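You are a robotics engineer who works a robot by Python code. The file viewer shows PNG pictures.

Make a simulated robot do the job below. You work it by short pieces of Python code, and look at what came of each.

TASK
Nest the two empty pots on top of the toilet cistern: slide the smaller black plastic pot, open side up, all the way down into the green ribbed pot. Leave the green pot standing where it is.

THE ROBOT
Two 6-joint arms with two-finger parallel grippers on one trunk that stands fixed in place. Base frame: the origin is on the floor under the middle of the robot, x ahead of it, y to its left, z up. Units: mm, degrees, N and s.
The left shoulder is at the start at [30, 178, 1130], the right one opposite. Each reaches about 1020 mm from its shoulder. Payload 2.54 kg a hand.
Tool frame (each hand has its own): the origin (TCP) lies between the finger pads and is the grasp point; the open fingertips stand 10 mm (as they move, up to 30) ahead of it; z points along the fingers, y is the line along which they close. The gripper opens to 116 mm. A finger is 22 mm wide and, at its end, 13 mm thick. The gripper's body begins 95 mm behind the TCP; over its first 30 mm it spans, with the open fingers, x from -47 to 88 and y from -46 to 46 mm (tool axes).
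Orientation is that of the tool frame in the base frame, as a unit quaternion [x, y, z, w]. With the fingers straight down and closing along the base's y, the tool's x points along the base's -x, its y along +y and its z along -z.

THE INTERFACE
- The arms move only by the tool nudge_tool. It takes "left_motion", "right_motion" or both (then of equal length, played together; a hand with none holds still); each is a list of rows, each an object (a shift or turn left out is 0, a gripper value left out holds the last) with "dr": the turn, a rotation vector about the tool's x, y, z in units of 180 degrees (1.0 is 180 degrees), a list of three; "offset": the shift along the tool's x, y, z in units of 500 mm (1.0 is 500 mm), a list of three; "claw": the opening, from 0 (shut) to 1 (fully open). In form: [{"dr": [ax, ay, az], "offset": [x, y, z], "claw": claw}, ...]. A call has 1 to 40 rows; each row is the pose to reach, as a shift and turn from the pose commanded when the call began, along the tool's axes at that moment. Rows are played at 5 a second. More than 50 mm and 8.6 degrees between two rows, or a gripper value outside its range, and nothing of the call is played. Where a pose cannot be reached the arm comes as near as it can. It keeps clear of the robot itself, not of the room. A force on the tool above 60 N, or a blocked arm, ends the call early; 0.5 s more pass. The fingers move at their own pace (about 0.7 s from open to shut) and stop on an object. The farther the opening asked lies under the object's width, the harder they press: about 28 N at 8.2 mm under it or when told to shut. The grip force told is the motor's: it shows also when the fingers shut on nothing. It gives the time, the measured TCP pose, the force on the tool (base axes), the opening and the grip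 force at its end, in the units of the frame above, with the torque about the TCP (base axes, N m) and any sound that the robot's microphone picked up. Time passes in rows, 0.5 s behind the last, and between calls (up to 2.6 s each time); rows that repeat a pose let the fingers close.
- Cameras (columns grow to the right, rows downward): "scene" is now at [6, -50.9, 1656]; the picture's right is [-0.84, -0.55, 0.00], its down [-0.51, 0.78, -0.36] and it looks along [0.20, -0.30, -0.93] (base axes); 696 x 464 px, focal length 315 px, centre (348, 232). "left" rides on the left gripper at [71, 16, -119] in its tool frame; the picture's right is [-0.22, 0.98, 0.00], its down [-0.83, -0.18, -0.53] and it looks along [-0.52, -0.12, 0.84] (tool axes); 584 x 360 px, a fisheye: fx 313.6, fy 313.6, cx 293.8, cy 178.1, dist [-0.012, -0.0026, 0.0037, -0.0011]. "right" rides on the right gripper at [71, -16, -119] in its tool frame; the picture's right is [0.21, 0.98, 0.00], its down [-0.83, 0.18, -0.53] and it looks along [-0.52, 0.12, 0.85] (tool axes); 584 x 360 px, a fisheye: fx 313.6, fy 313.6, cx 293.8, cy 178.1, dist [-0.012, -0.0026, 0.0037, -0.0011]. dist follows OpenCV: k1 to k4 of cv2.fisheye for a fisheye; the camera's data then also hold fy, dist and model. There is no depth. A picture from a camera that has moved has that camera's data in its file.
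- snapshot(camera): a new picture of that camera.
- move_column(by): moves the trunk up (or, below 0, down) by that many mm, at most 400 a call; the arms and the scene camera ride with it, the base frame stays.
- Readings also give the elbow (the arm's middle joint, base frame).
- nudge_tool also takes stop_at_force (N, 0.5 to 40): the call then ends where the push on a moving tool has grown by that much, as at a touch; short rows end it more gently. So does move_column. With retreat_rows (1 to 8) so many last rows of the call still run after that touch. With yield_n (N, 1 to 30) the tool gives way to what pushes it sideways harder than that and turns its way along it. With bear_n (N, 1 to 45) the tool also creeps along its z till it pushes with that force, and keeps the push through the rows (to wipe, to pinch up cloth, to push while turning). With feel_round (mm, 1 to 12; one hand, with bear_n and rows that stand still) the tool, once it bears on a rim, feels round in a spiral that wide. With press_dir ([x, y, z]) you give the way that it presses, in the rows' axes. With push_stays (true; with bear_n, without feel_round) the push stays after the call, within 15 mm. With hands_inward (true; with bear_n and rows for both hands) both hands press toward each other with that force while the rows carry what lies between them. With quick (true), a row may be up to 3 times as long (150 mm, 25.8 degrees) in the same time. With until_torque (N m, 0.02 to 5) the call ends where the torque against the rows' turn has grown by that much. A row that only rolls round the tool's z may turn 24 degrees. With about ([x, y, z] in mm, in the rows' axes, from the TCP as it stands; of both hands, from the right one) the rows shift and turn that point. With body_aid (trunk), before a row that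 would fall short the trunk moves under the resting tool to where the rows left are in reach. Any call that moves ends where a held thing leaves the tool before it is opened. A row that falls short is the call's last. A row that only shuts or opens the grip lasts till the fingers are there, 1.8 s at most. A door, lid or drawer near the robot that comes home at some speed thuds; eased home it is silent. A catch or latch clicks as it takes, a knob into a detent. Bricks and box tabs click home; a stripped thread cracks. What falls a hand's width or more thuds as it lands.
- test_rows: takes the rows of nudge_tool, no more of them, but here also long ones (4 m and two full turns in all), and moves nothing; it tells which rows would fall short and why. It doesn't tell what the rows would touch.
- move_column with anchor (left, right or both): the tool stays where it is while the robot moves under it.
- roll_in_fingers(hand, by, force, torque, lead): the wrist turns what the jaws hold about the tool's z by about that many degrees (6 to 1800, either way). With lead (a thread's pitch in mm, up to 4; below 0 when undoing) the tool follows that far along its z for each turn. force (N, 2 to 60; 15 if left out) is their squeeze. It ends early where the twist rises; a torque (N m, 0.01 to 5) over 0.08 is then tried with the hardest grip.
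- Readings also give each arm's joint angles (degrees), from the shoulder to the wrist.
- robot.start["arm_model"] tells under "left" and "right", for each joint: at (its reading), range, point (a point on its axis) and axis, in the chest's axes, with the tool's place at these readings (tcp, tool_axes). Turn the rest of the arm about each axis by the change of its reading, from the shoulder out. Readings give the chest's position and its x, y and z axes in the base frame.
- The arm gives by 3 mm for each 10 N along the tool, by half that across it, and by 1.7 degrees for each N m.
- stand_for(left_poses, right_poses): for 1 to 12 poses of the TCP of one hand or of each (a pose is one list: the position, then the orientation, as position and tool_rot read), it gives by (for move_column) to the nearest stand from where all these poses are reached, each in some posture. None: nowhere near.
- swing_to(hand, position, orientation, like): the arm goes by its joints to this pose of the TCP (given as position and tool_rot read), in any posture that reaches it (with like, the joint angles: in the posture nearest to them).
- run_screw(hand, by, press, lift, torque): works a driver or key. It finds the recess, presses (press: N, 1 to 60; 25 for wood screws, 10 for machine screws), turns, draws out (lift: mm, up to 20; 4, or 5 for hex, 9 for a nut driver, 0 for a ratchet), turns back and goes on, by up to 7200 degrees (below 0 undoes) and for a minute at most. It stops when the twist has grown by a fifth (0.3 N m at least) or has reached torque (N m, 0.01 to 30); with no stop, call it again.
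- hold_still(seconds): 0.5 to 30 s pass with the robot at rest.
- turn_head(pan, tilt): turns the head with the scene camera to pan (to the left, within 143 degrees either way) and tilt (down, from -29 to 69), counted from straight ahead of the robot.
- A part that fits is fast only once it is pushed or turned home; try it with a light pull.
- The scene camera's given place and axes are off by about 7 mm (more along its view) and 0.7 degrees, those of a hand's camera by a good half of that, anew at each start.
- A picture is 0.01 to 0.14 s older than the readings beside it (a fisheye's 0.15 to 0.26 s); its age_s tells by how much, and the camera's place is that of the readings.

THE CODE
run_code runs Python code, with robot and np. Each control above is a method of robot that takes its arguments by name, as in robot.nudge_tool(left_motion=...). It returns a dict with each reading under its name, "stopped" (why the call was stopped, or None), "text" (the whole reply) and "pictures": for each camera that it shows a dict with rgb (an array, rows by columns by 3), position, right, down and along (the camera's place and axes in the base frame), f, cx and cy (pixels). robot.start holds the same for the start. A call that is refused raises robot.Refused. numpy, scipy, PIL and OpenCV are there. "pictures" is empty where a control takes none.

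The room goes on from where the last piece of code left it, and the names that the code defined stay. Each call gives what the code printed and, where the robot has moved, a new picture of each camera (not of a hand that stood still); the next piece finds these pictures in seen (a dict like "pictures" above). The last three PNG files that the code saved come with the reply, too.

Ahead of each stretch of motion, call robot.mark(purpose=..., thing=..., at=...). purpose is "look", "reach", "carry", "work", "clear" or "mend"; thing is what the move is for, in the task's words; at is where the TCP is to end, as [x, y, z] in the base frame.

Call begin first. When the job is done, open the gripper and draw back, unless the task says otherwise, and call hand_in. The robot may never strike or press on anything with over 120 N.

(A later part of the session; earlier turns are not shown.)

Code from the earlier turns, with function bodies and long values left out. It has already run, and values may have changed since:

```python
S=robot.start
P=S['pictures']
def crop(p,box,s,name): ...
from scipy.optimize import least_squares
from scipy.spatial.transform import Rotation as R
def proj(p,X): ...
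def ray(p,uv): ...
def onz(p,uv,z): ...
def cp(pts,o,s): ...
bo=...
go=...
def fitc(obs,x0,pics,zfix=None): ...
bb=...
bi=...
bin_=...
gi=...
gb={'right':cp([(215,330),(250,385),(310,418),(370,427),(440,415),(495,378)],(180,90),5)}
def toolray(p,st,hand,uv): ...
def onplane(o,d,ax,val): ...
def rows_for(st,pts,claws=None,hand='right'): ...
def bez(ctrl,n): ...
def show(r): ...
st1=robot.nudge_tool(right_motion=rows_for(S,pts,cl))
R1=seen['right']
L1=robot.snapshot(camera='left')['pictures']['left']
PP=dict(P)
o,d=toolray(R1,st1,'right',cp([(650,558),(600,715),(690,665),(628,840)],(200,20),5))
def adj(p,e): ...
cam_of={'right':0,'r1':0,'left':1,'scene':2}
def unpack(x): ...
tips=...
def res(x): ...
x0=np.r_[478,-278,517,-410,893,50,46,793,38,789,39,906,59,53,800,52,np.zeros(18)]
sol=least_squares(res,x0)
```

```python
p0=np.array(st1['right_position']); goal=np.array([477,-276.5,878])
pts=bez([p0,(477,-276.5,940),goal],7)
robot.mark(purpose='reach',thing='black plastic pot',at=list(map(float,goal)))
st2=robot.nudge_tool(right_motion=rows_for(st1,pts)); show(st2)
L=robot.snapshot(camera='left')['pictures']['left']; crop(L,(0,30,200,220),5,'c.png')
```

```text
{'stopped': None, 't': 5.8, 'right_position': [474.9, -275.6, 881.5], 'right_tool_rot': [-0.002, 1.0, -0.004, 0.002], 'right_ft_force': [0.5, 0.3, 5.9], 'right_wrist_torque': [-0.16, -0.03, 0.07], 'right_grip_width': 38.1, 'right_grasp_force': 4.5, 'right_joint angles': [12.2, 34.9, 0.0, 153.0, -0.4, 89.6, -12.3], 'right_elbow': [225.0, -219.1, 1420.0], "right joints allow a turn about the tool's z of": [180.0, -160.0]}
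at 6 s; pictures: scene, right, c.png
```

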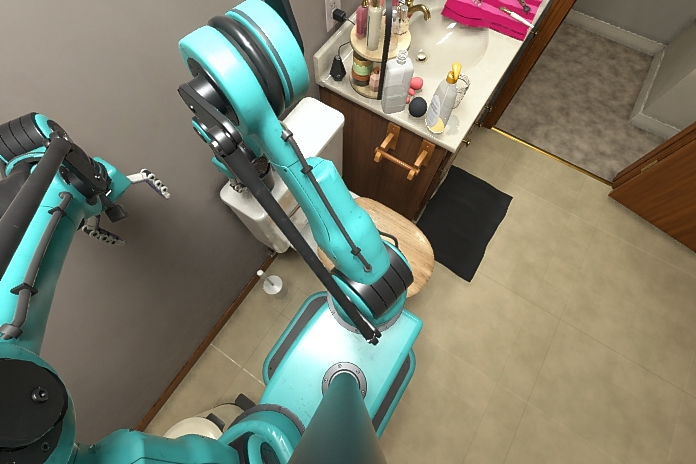

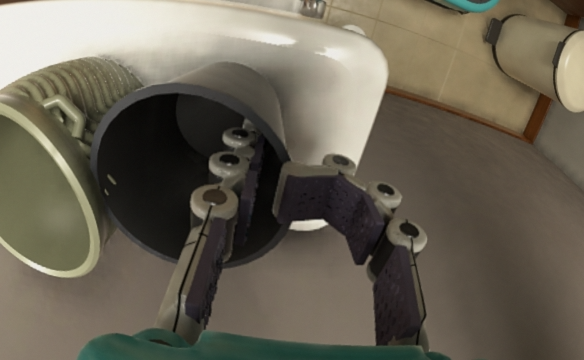

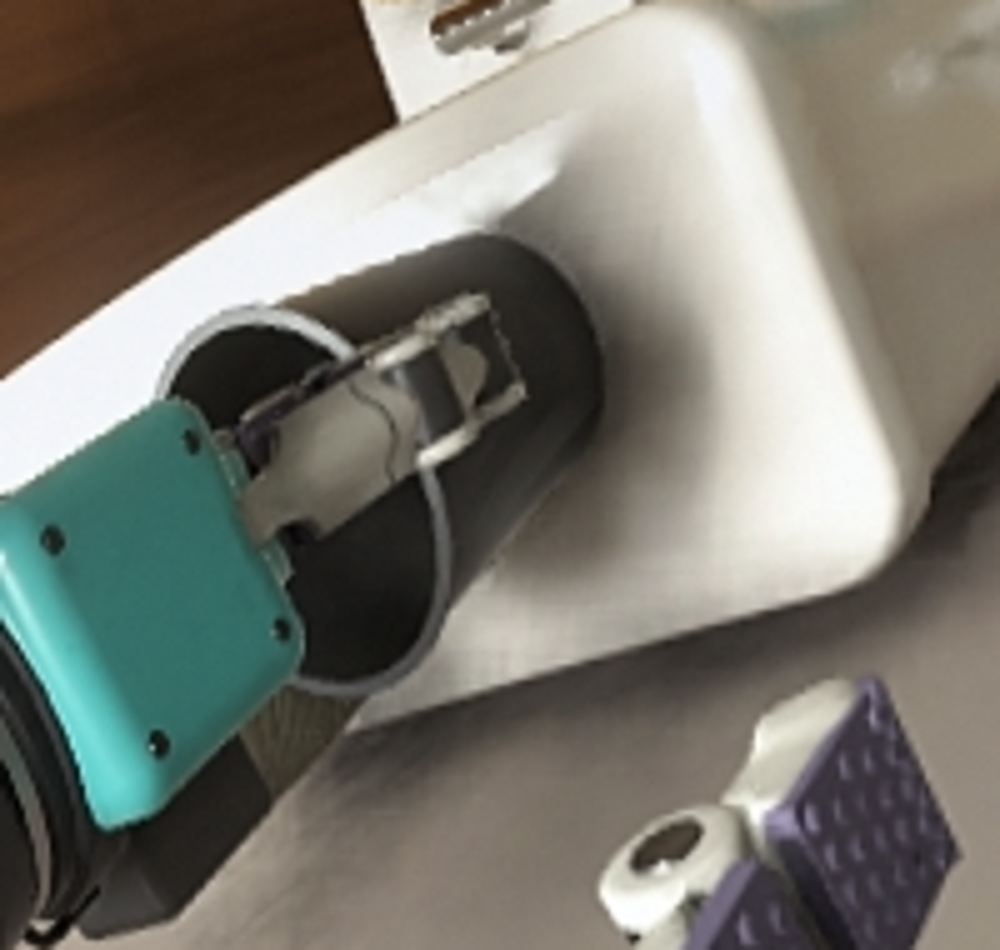

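```python
print(st2['text'])
R2=seen['right']; L2=L
crop(R2,(0,40,440,300),3,'a.png'); crop(R2,(220,110,440,300),5,'b.png'); crop(seen['scene'],(190,90,360,260),6,'c.png')
```

```text
t: 5.8
left_position: [514.3, -43.6, 1046.3]
left_tool_rot: [-0.001, 1.0, 0.001, -0.001]
left_ft_force: [0.3, 0.0, -0.7]
left_wrist_torque: [-0.03, 0.01, 0.01]
left_grip_width: 115.9
left_grasp_force: 0.0
left_joint angles: [-24.8, 24.0, 0.0, 119.0, -0.1, 90.0, 24.7]
left_elbow: [159.8, 118.2, 1453.1]
right_position: [474.9, -275.6, 881.5]
right_tool_rot: [-0.002, 1.0, -0.004, 0.002]
right_ft_force: [0.5, 0.3, 5.9]
right_wrist_torque: [-0.16, -0.03, 0.07]
right_grip_width: 38.1
right_grasp_force: 4.5
right_joint angles: [12.2, 34.9, 0.0, 153.0, -0.4, 89.6, -12.3]
right_elbow: [225.0, -219.1, 1420.0]
right joints allow a turn about the tool's z of: [180.0, -160.0]
trunk travel left (down, up): [-178.0, 362.0]
chest position: [3.6, -0.6, 1128.0]
chest axes: [[1.0, -0.0001, -0.0026], [0.0001, 1.0, 0.0007], [0.0026, -0.0007, 1.0]]
head pan, tilt: [-56.7, 68.8]
at 6 s; pictures: a.png, b.png, c.png
```

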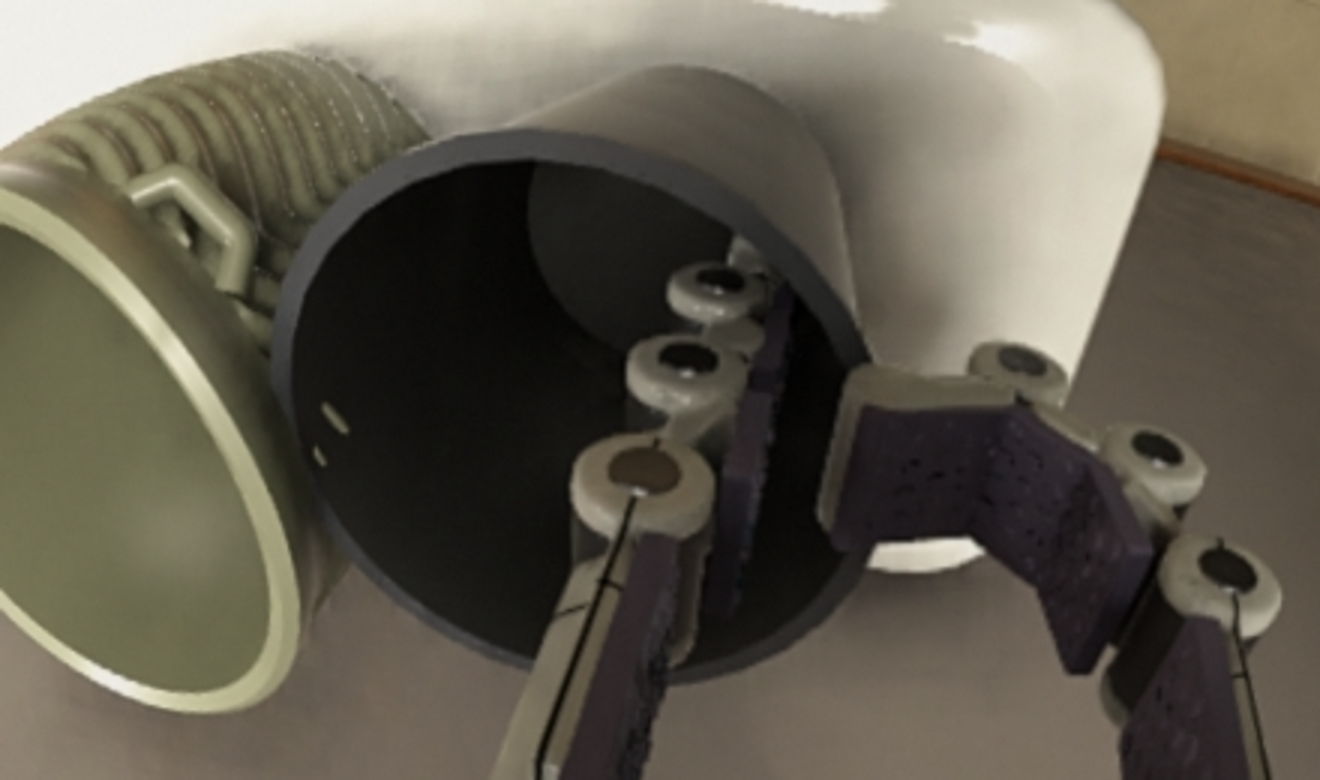

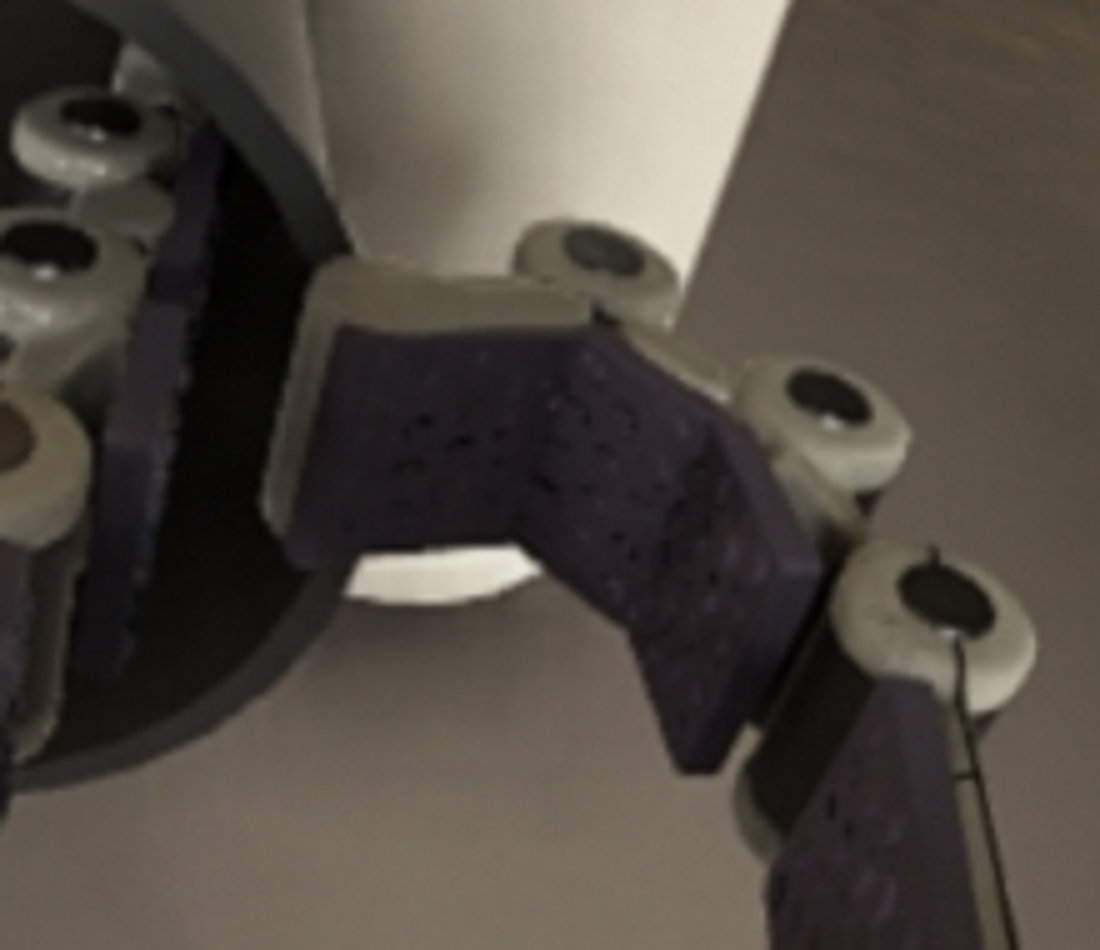

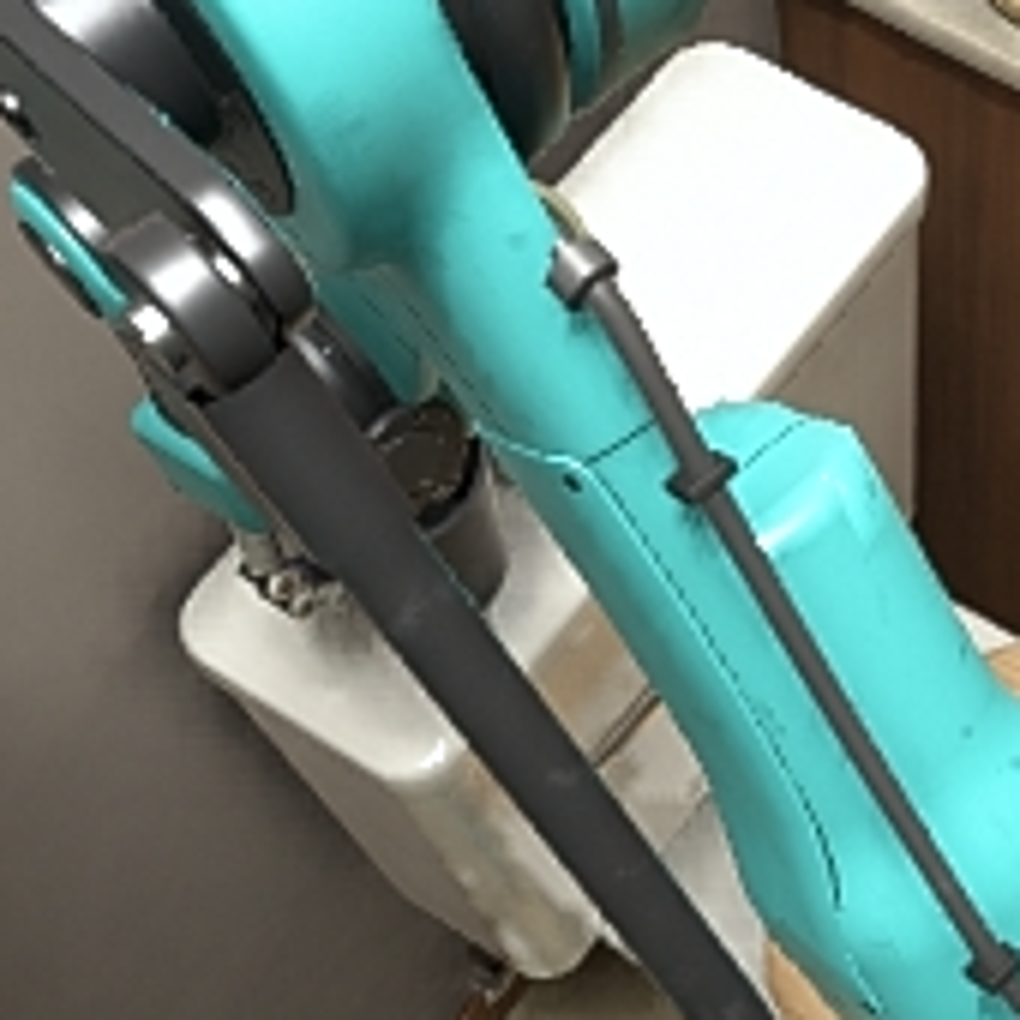

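```python
PP['r2']=R2; PP['l2']=L2
E=sol.x[16:].reshape(3,6)
def fit3(obs,r,x0,pics):
    def res(x):
        n=np.array([x[3],x[4],1.]); n/=np.linalg.norm(n); out=[]
        for k,uv in obs.items():
            p=pics[k]; d=ray(p,uv); t=((x[:3]-p['position'])@n)/(d@n); Q=p['position']+d*t[:,None]
            out+=list((np.linalg.norm(Q-x[:3],axis=1)-r)*315/t)
        return np.array(out)
    s=least_squares(res,np.r_[x0,0,0]); return s.x[:3],np.degrees(s.x[3:]),round(float(np.sqrt(np.mean(s.fun**2))),2)
PA={'r2':adj(R2,E[0]),'l2':adj(L2,E[1]),'r1':adj(R1,E[0])}
b2={'r2':cp([(292,360),(310,280),(360,215),(430,177),(530,160),(620,173),(700,205),(770,260),(825,335),(305,460),(340,535),(410,610),(480,648),(720,665),(790,630),(840,565)],(0,40),3)}
f2={'r2':cp([(533,170),(528,220),(540,275),(575,325),(615,352)],(0,40),3)}
g2={'r2':cp([(0,222),(70,262),(140,335),(205,430),(250,520),(270,600),(265,660),(235,686),(185,692),(120,675),(50,635),(0,592)],(0,40),3)}
bb2={'r2':cp([(640,70),(680,65),(730,77),(780,108),(820,155),(838,200)],(0,40),3),'l2':cp([(490,234),(540,255),(580,300),(603,365),(598,420)],(0,30),5)}
print('black rim',fitc(b2,[478,-320,893,46],PA,894),fit3(b2,46,[478,-320,893],PA))
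print('black base',fitc(bb2,[478,-320,793,39],PA,795))
print('green',fitc(g2,[517,-410,906,53],PA,906),fit3(g2,53.3,[517,-410,906],PA))
print('before',fit3({'r1':bin_['r1']},46,[478,-280,893],PA),fit3({'r1':gi['r1']},53.3,[517,-410,906],PA))
print(R1['position'],R2['position'],L2['position'],L1['position'])
```

```text
black rim (array([ 489.3, -321.9,  901.3,   46.4]), np.float64(1.2993498730288917)) (array([ 489.5, -322.3,  893.2]), array([-2.3,  0.1]), 0.68)
black base (array([ 490.7, -322.7,  789.5,   39.5]), np.float64(0.8055519175078205))
green (array([ 512.7, -424.3, 2028. ,   53.6]), np.float64(0.8743288256978256)) (array([ 509. , -421.2,  909.2]), array([ 1.2, -0. ]), 0.66)
before (array([ 476.7, -276.7,  894. ]), array([-0.2, -1.8]), 0.19) (array([ 515.8, -405.8,  908. ]), array([ 0.8, -0.7]), 0.74)
[ 410.1 -292.7 1079.5] [ 402.6 -290.9 1000.4] [ 442.6  -28.1 1166.8] [ 443.9  -29.6 1167.5]
at 6 s; pictures: none, as the robot has not moved
```

```python
p0=np.array(st2['right_position'])
d=[(0,1,3),(0,2.5,9),(0,2.5,17),(0,0,25),(0,-4.5,31),(0,-9.5,36),(0,-15.5,40.5),(2,-22,47),(6,-31,56),(11,-40,64),(14,-45,68)]
robot.mark(purpose='mend',thing='black plastic pot',at=list(map(float,p0+d[-1])))
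st3=robot.nudge_tool(right_motion=rows_for(st2,p0+np.array(d))); print(st3['text'])
L3=robot.snapshot(camera='left')['pictures']['left']; crop(L3,(0,30,200,220),5,'c.png')
```

```text
t: 7.0
left_position: [514.2, -43.9, 1046.4]
left_tool_rot: [-0.001, 1.0, 0.001, -0.001]
left_ft_force: [0.1, -0.1, -0.2]
left_wrist_torque: [0.02, -0.02, 0.03]
left_grip_width: 115.9
left_grasp_force: 0.0
left_joint angles: [-24.8, 24.1, 0.0, 119.0, -0.1, 90.0, 24.8]
left_elbow: [159.8, 118.2, 1453.1]
right_position: [475.0, -274.9, 900.9]
right_tool_rot: [0.0, 1.0, -0.001, 0.0]
right_ft_force: [0.1, 0.1, 1.7]
right_wrist_torque: [0.01, 0.02, -0.01]
right_grip_width: 35.2
right_grasp_force: 0.3
right_joint angles: [12.4, 31.7, 0.0, 149.4, 0.0, 89.8, -12.4]
right_elbow: [211.3, -216.1, 1432.8]
right joints allow a turn about the tool's z of: [180.0, -160.0]
trunk travel left (down, up): [-178.0, 362.0]
chest position: [3.5, -0.7, 1128.1]
chest axes: [[1.0, 0.0, -0.0026], [0.0, 1.0, 0.0009], [0.0026, -0.0009, 1.0]]
head pan, tilt: [-56.7, 68.8]
stopped in row 4 (right hand): the held thing left the tool; the commanded pose is now the measured one
at 7 s; pictures: scene, right, c.png
```

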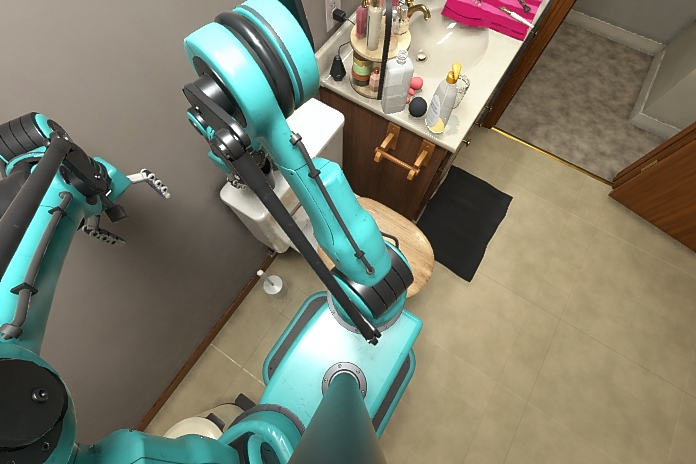

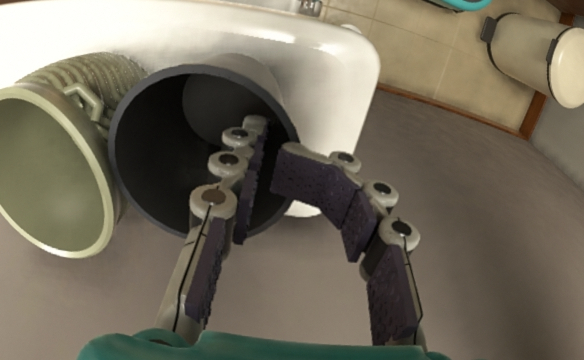

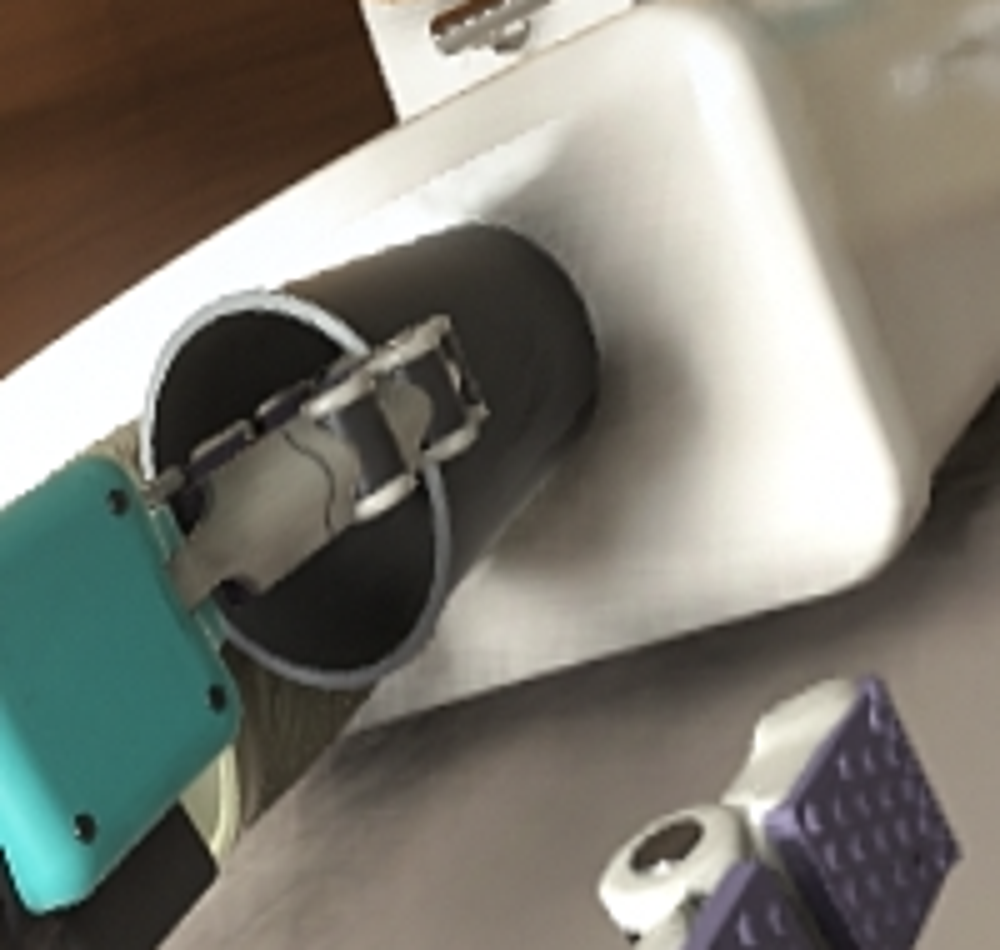

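```python
p0=np.array(st2['right_position'])
d=[(0,-0.5,25),(0,-4.5,31),(0,-9.5,36),(0,-15.5,41),(2,-22,47),(5,-31,55),(9,-40,61),(12,-45,64)]
robot.mark(purpose='mend',thing='black plastic pot',at=list(map(float,p0+d[-1])))
st4=robot.nudge_tool(right_motion=rows_for(st3,p0+np.array(d))); print(st4['text'])
L4=robot.snapshot(camera='left')['pictures']['left']; crop(L4,(0,30,200,220),5,'c.png')
R4=robot.snapshot(camera='right')['pictures']['right']; crop(R4,(190,20,400,210),5,'a.png'); crop(R4,(40,30,250,230),5,'b.png')
```

```text
t: 9.0
left_position: [514.4, -44.1, 1046.3]
left_tool_rot: [-0.001, 1.0, 0.001, -0.001]
left_ft_force: [-0.2, -0.8, 0.3]
left_wrist_torque: [0.02, 0.04, -0.01]
left_grip_width: 115.9
left_grasp_force: 0.2
left_joint angles: [-24.8, 24.0, 0.0, 119.0, -0.1, 90.0, 24.8]
left_elbow: [159.8, 118.2, 1453.1]
right_position: [487.2, -322.1, 946.9]
right_tool_rot: [0.0, 1.0, -0.001, 0.0]
right_ft_force: [-0.6, 0.4, 0.4]
right_wrist_torque: [-0.01, 0.05, 0.03]
right_grip_width: 33.8
right_grasp_force: 0.1
right_joint angles: [17.4, 27.6, 0.0, 139.6, 0.0, 89.9, -17.5]
right_elbow: [186.8, -226.2, 1442.5]
right joints allow a turn about the tool's z of: [190.0, -150.0]
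trunk travel left (down, up): [-178.0, 362.0]
chest position: [2.5, -0.8, 1127.7]
chest axes: [[1.0, 0.0, -0.0028], [0.0, 1.0, 0.0011], [0.0028, -0.0011, 1.0]]
head pan, tilt: [-56.7, 68.8]
at 9 s; pictures: scene, right, c.png, a.png, b.png
```

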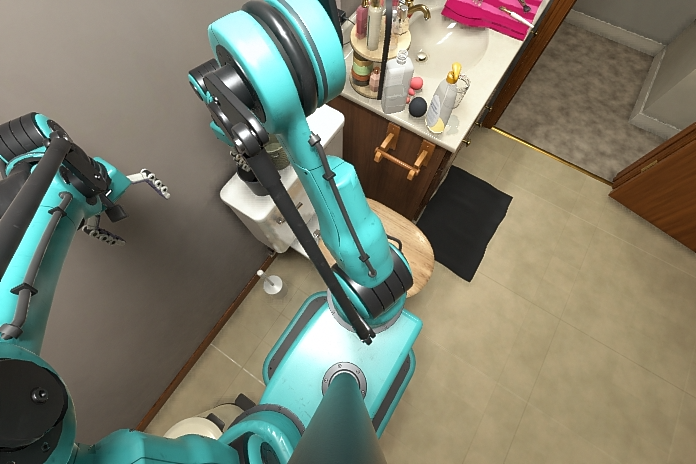

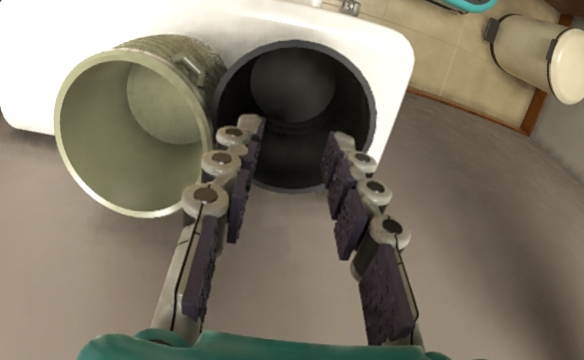

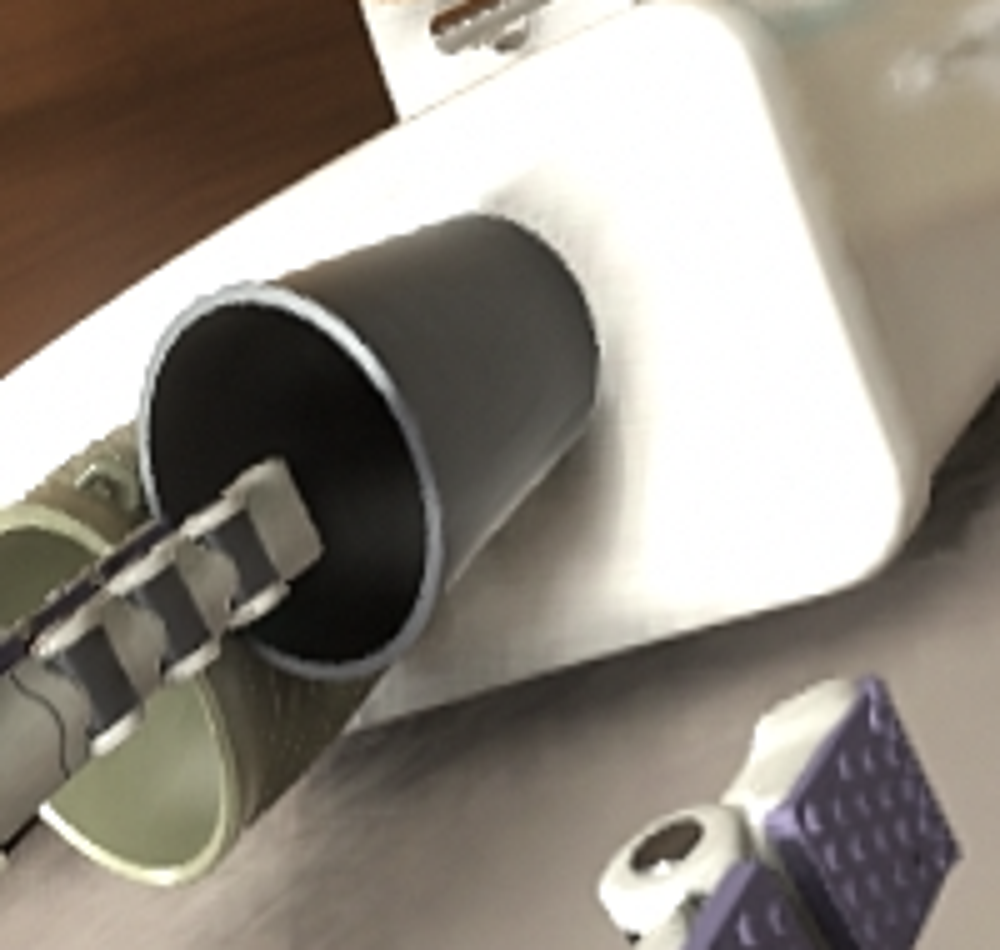

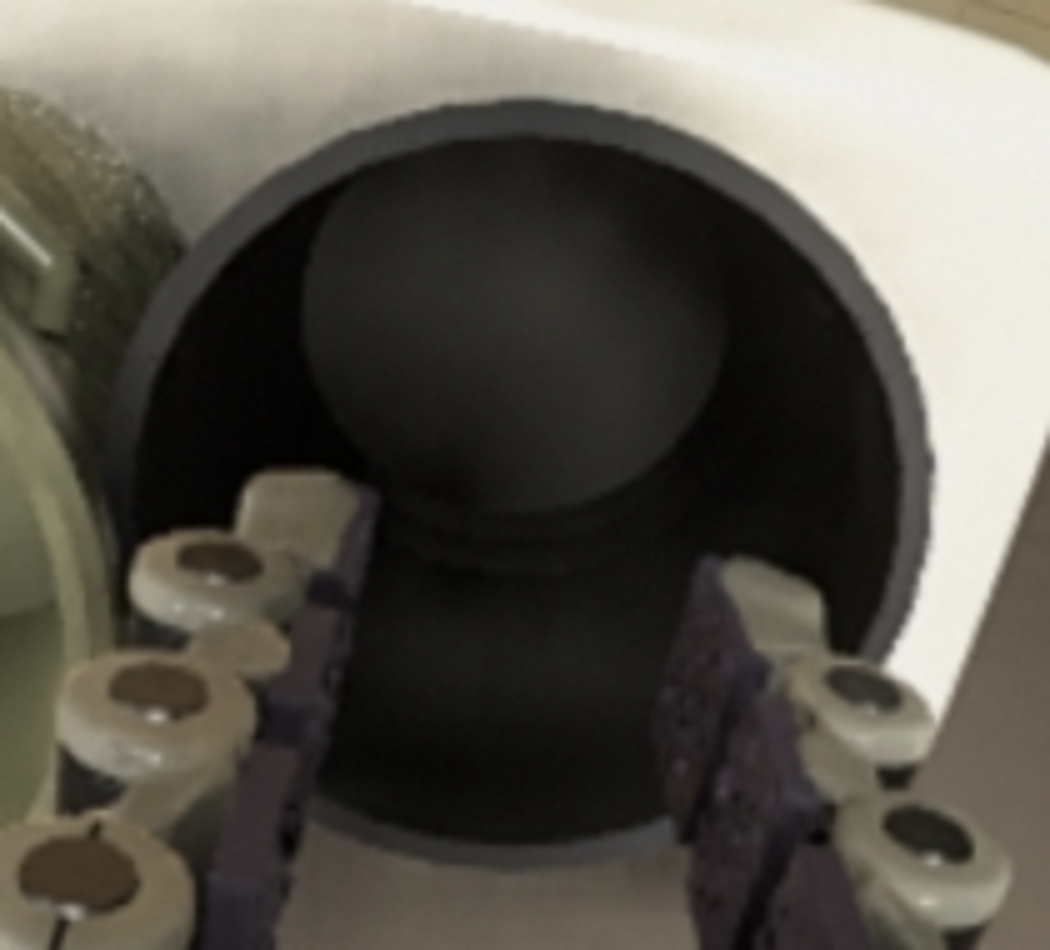

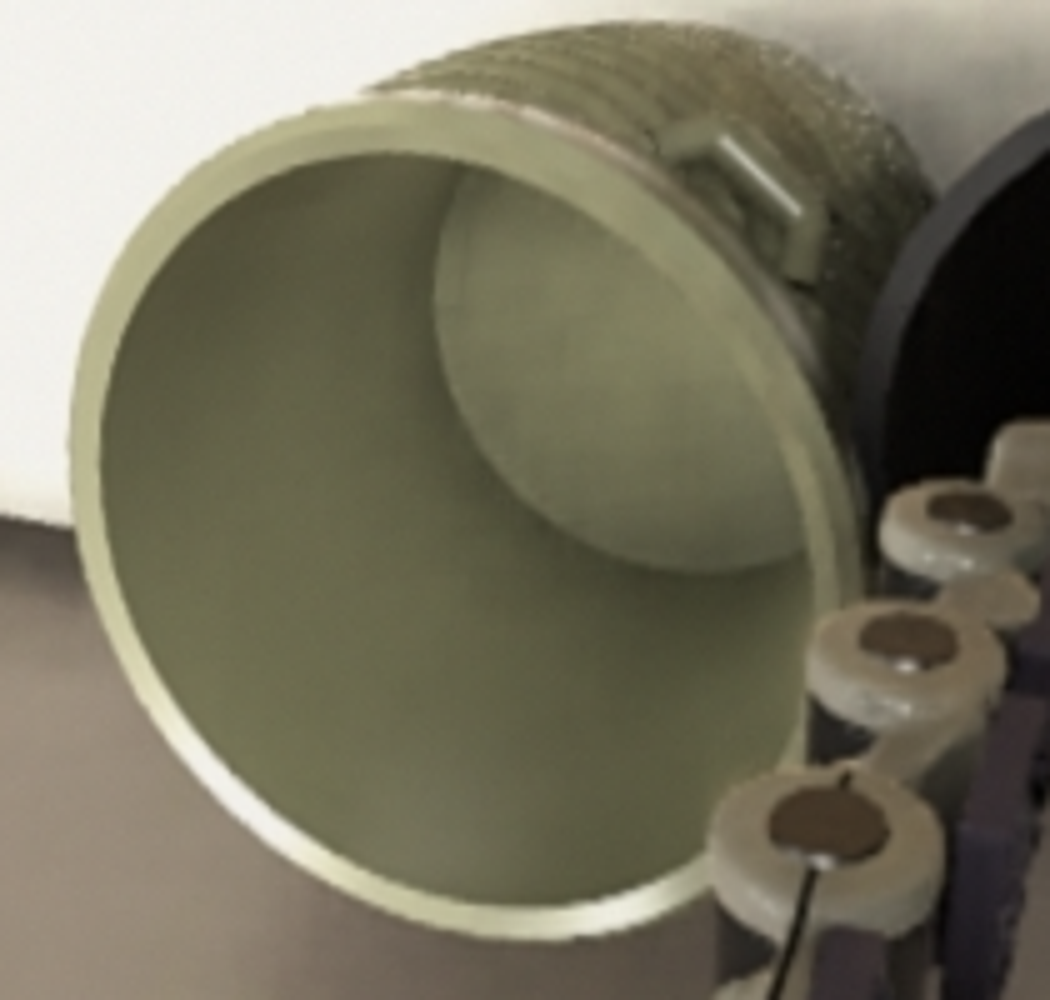

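```python
PA['r4']=adj(R4,E[0]); PA['l4']=adj(L4,E[1])
b4={'r4':cp([(132,490),(160,365),(230,260),(330,185),(430,147),(530,136),(650,160),(760,220),(850,325),(897,440),(897,540),(868,640),(650,820),(520,843),(410,828),(330,795)],(190,20),5)}
f4={'r4':cp([(303,310),(325,410),(400,485),(510,515),(620,490),(700,410),(728,320),(330,205)],(190,20),5)}
g4={'r4':cp([(100,460),(120,335),(190,230),(290,168),(390,152),(500,175),(600,225),(690,305),(760,410),(805,540),(810,610),(700,855),(620,893),(520,908),(400,885),(280,815),(180,705),(120,580)],(40,30),5)}
print('black',fitc(b4,[478,-320,893,46],PA,894),fitc(f4,[478,-320,893,46],PA,797))
print('green',fitc(g4,[517,-410,906,53],PA,906),fit3(g4,53.3,[517,-410,906],PA))
l4={'l4':cp([(138,430),(160,345),(205,298),(255,281),(320,302),(385,365),(430,460),(444,550),(428,620),(390,665),(335,682),(280,668)],(0,30),5)}
print('black from left',fitc(l4,[478,-320,893,46],PA,894))
```

```text
black (array([ 486.8, -321.9, 8335.5,   46.5]), np.float64(0.47287422240813837)) (array([ 487.2, -322.1,  893. ,   38.1]), np.float64(0.2964576715741917))
green (array([ 515.5, -426.5,  906. ,   53.9]), np.float64(0.3524708568543743)) (array([ 514. , -425.2,  908.5]), array([ 0.2, -0.5]), 0.26)
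black from left (array([ 483.5, -317.8,  893. ,   50. ]), np.float64(0.435952043344167))
at 9 s; pictures: none, as the robot has not moved
```

```python
p0=np.array(st4['right_position']); goal=np.array([486.3,-321,842])
pts=bez([p0,(486.3,-321,920),goal],12)
cl=np.interp(np.arange(1,13),[0,2,6,12],np.array([34,20,20,38])/116)
robot.mark(purpose='reach',thing='black plastic pot',at=list(map(float,goal)))
st5=robot.nudge_tool(right_motion=rows_for(st4,pts,cl),stop_at_force=3); print(st5['text'])
L5=robot.snapshot(camera='left')['pictures']['left']; crop(L5,(0,30,200,220),5,'c.png')
```

```text
t: 13.8
left_position: [514.5, -44.0, 1046.2]
left_tool_rot: [-0.001, 1.0, 0.001, -0.001]
left_ft_force: [0.0, 0.2, -0.7]
left_wrist_torque: [0.0, 0.01, -0.01]
left_grip_width: 115.9
left_grasp_force: 0.1
left_joint angles: [-24.8, 24.0, 0.0, 119.0, -0.1, 90.0, 24.8]
left_elbow: [159.8, 118.2, 1453.1]
right_position: [485.4, -320.4, 840.6]
right_tool_rot: [-0.001, 1.0, -0.002, 0.001]
right_ft_force: [0.7, -0.2, 0.3]
right_wrist_torque: [-0.01, -0.04, -0.01]
right_grip_width: 38.1
right_grasp_force: 0.0
right_joint angles: [17.3, 43.2, 0.0, 156.3, -0.2, 89.7, -17.4]
right_elbow: [261.0, -253.0, 1391.9]
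right joints allow a turn about the tool's z of: [190.0, -150.0]
trunk travel left (down, up): [-178.0, 362.0]
chest position: [2.7, -0.8, 1127.7]
chest axes: [[1.0, 0.0, -0.003], [0.0, 1.0, 0.0011], [0.003, -0.0011, 1.0]]
head pan, tilt: [-56.7, 68.8]
at 14 s; pictures: scene, right, c.png
```

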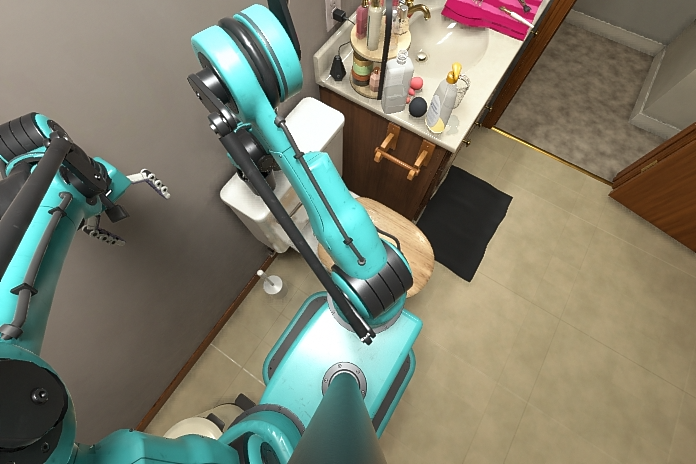

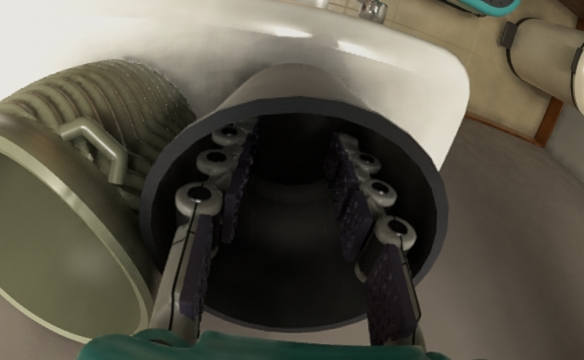

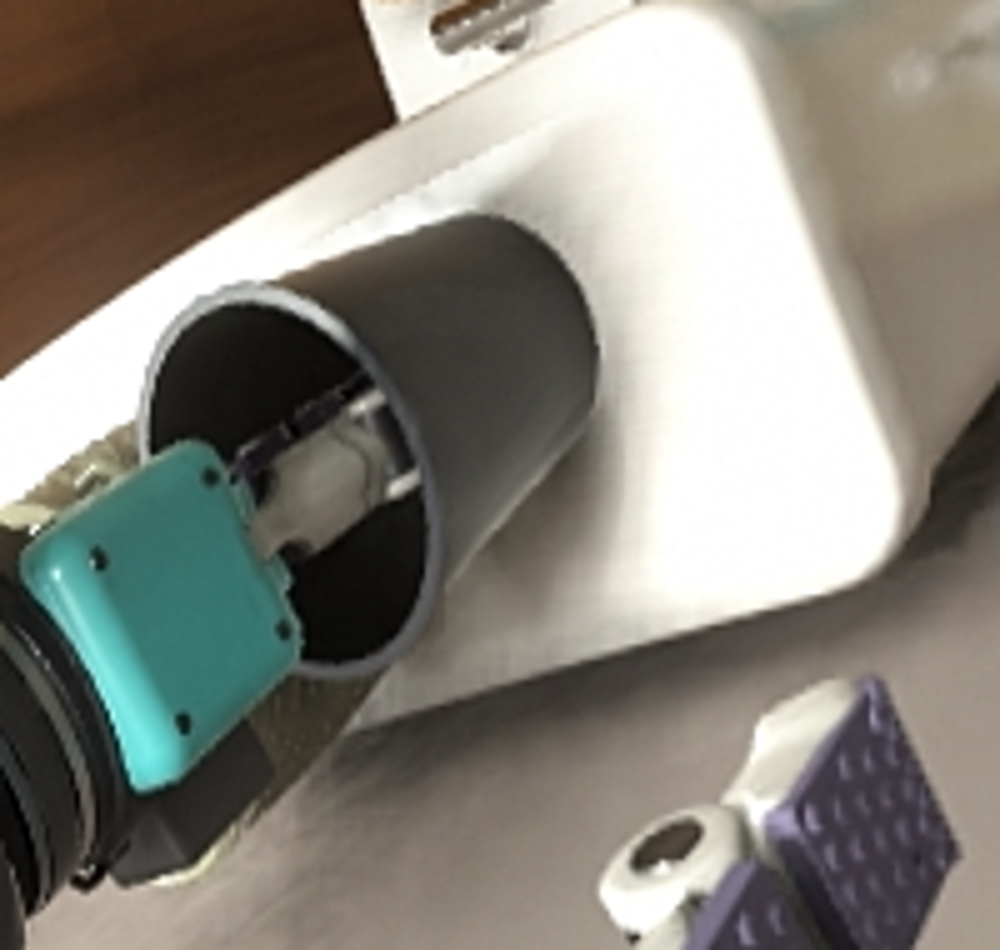

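```python
R5=seen['right']
robot.mark(purpose='reach',thing='black plastic pot',at=list(map(float,st5['right_position'])))
st6=robot.nudge_tool(right_motion=[{'claw':c/116} for c in (48,56,64,64)]); show(st6)
L6=robot.snapshot(camera='left')['pictures']['left']; crop(L6,(0,30,200,220),5,'c.png')
R6=robot.snapshot(camera='right')['pictures']['right']; crop(R6,(120,50,470,350),3,'a.png')
```

```text
{'stopped': None, 't': 24.8, 'right_position': [484.9, -320.2, 840.8], 'right_tool_rot': [-0.001, 1.0, 0.0, -0.001], 'right_ft_force': [-0.6, -0.3, -0.2], 'right_mean force': [-0.02, 0.07, -0.21], 'right_wrist_torque': [0.0, 0.0, -0.02], 'right_grip_width': 50.5, 'right_grasp_force': 0.0, 'right_joint angles': [17.4, 43.2, 0.0, 156.2, 0.0, 89.9, -17.4], 'right_elbow': [261.0, -253.0, 1391.9], "right joints allow a turn about the tool's z of": [190.0, -150.0]}
at 25 s; pictures: scene, right, c.png, a.png
```

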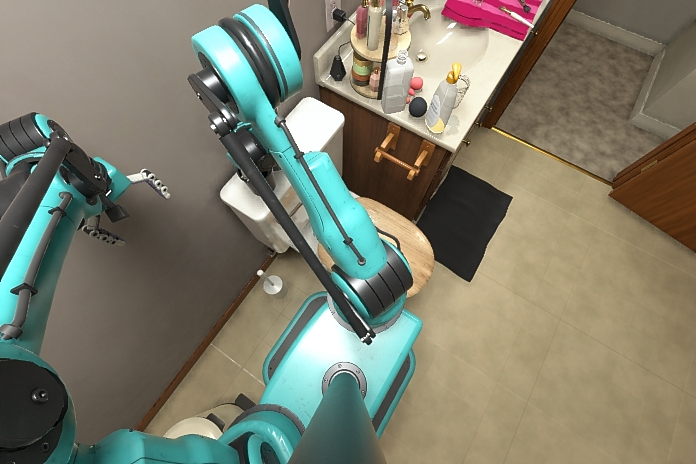

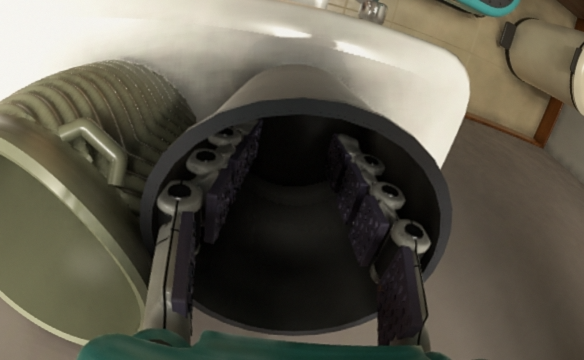

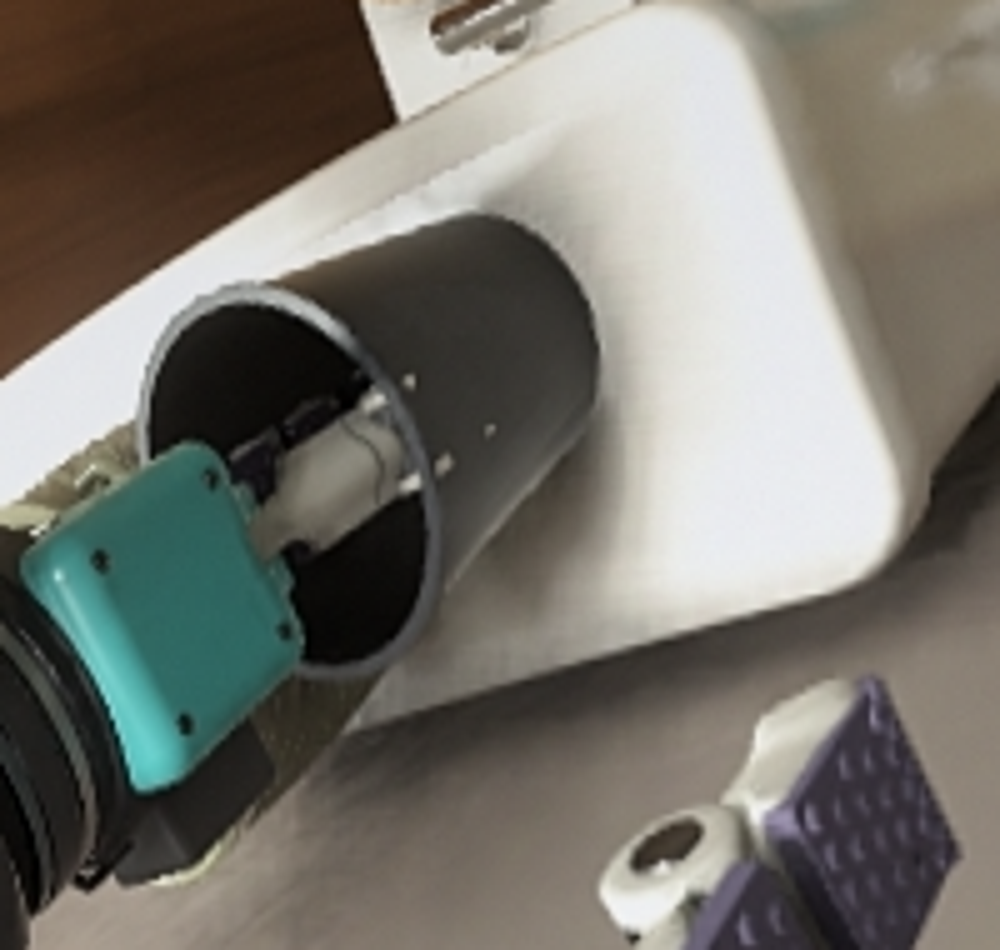

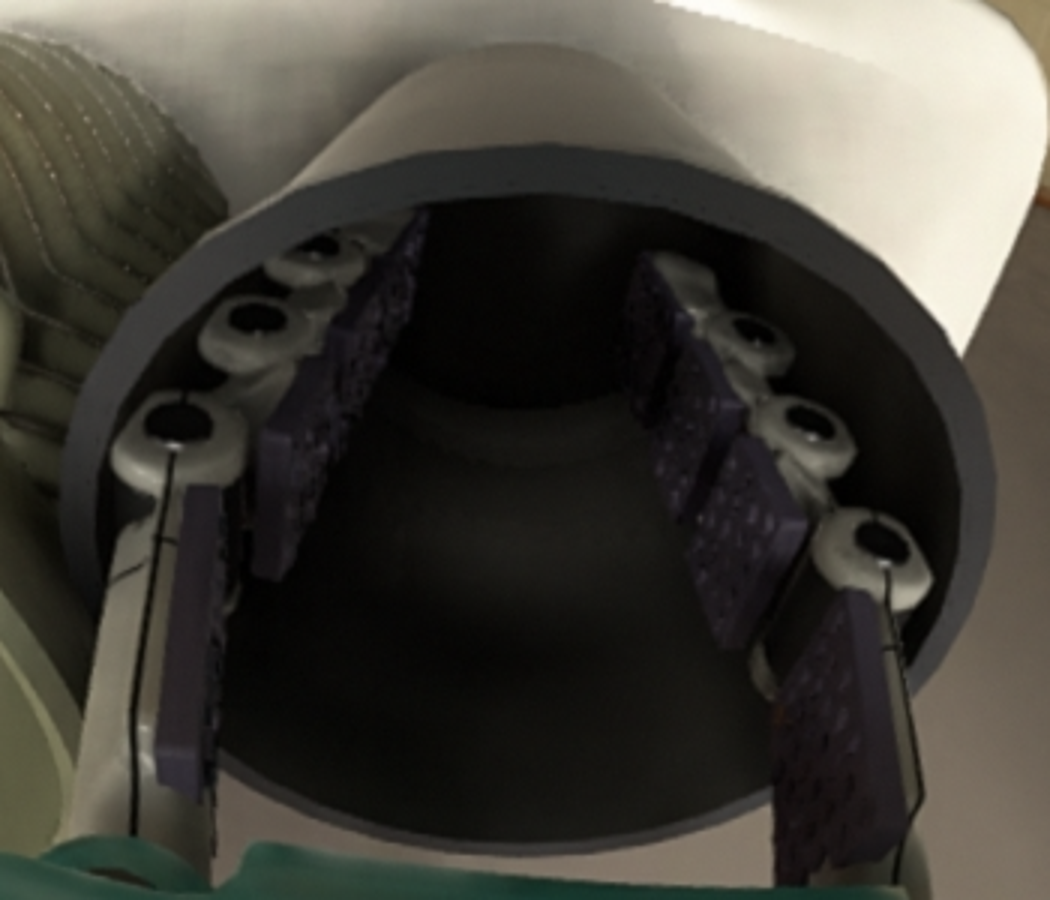

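```python
for p,s,uv in ((R4,st4,cp([(80,873),(928,837)],(190,20),5)),(R5,st5,[(198.5,194),(396,228)]),(R6,st6,cp([(178,424),(882,544)],(120,50),3))):
    o,d=toolray(adj(p,E[0]),s,'right',uv); Q=onplane(o,d,0,14); print(s['right_grip_width'],Q,Q[1,1]-Q[0,1])
PA['r6']=adj(R6,E[0])
b6={'r6':cp([(60,500),(85,385),(150,290),(290,190),(420,153),(550,143),(690,163),(830,225),(940,325),(995,470),(985,580),(935,675),(730,822),(540,856),(380,840),(260,795)],(120,50),3)}
print(fit3(b6,50.2,[486,-321,894],PA))
```

```text
33.8 [[ 14.  -30.  -48.7]
 [ 14.   28.5 -25.7]] 58.49746230195173
38.1 [[ 14.  -33.3 -46.7]
 [ 14.   30.2 -46.4]] 63.56659434953113
50.5 [[ 14.  -40.4 -46.2]
 [ 14.   36.8 -45.6]] 77.22339532756527
(array([ 482.9, -321.7,  893.7]), array([ 0.1, -0.4]), 0.52)
at 25 s; pictures: none, as the robot has not moved
```

```python
p0=np.array(st6['right_position'])
d=np.array([(-0.5,2,1.5),(-1.5,5.5,5),(-2,8,12),(-2.5,9,21),(-2.5,9,28)])
robot.mark(purpose='carry',thing='black plastic pot',at=[516,-424,848])
st7=robot.nudge_tool(right_motion=rows_for(st6,p0+d)); show(st7)
L7=robot.snapshot(camera='left')['pictures']['left']; crop(L7,(0,30,200,220),5,'c.png')
```

```text
{'stopped': None, 't': 27.3, 'right_position': [483.4, -310.8, 871.2], 'right_tool_rot': [-0.001, 1.0, 0.0, -0.001], 'right_ft_force': [0.2, 1.2, 0.1], 'right_wrist_torque': [0.02, 0.0, -0.01], 'right_grip_width': 50.5, 'right_grasp_force': 0.0, 'right_joint angles': [16.3, 38.2, 0.0, 152.6, 0.0, 89.9, -16.4], 'right_elbow': [239.7, -239.1, 1407.7], "right joints allow a turn about the tool's z of": [180.0, -150.0]}
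at 28 s; pictures: scene, right, c.png
```

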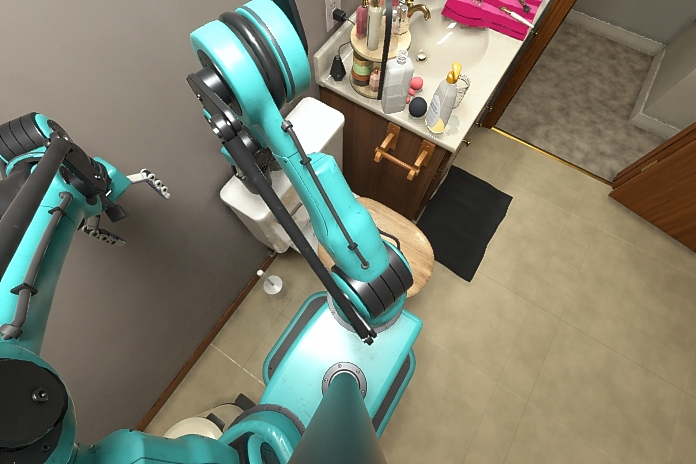

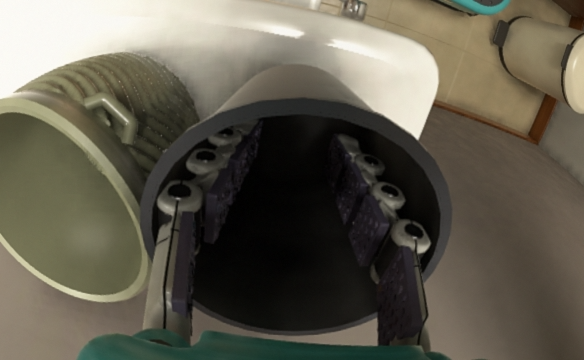

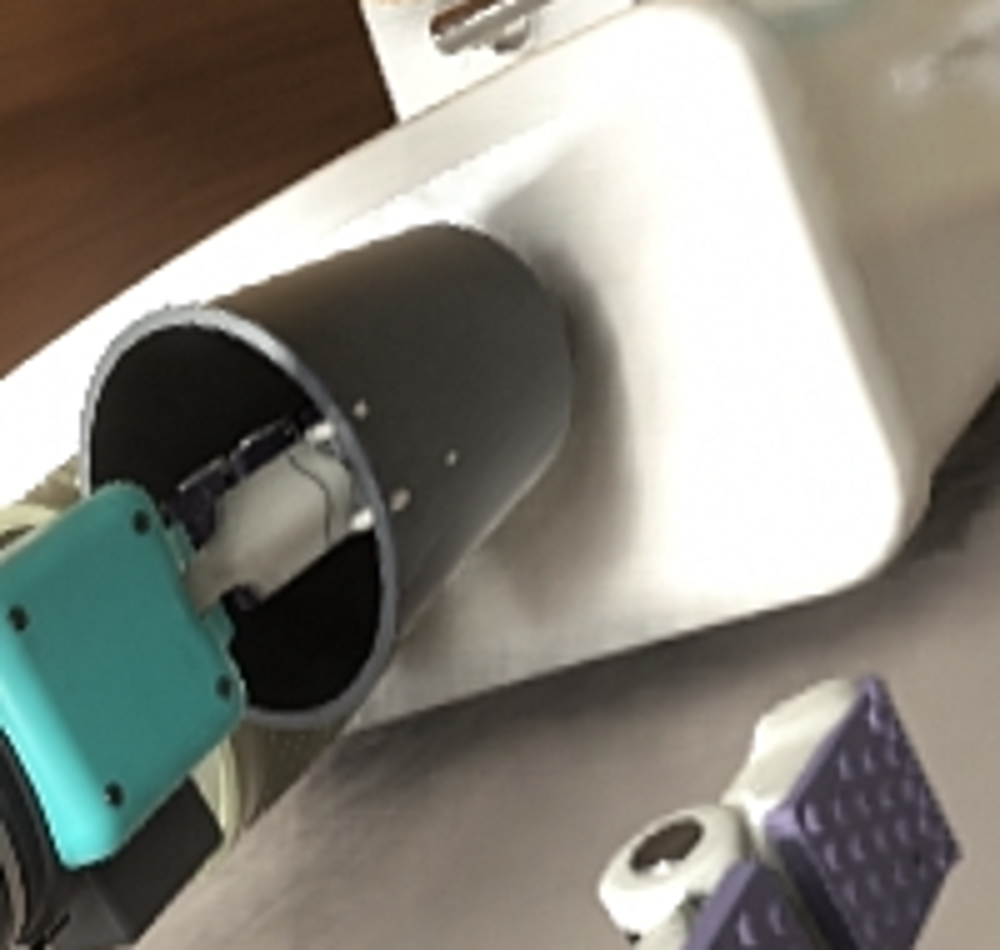

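```python
p0=np.array(st7['right_position']); goal=np.array([516,-424.5,976])
pts=bez([p0,(p0[0],p0[1],1000),(p0[0],p0[1],1010),(516,-424.5,1020),goal],14)
print(np.c_[np.hypot(pts[:,0]-515,pts[:,1]+425),pts[:,2]-51].T)
ok=np.all((np.hypot(pts[:,0]-515,pts[:,1]+425)>108)|(pts[:,2]-51>918)); assert ok
robot.mark(purpose='carry',thing='black plastic pot',at=[516,-424.5,848])
st8=robot.nudge_tool(right_motion=rows_for(st7,pts)); show(st8)
L8=robot.snapshot(camera='left')['pictures']['left']; crop(L8,(0,60,200,260),5,'c.png')
R8=robot.snapshot(camera='right')['pictures']['right']; crop(R8,(120,10,470,350),3,'a.png')
```

```text
[[118.5 118.5 118.4 118.  116.5 112.  100.3  79.6  56.   34.   16.    4.5
    1.2   1.1]
 [823.7 833.3 848.2 867.2 889.2 912.9 935.  948.9 953.5 952.  946.3 937.2
  928.4 925. ]]
{'stopped': None, 't': 31.0, 'right_position': [514.0, -425.9, 973.5], 'right_tool_rot': [-0.001, 1.0, 0.0, -0.001], 'right_ft_force': [0.2, 0.5, -0.7], 'right_wrist_torque': [0.0, 0.0, 0.0], 'right_grip_width': 50.5, 'right_grasp_force': 0.0, 'right_joint angles': [27.1, 32.3, 0.0, 129.4, 0.0, 89.9, -27.2], 'right_elbow': [196.9, -267.4, 1430.4], "right joints allow a turn about the tool's z of": [200.0, -140.0]}
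at 32 s; pictures: scene, right, c.png, a.png
```

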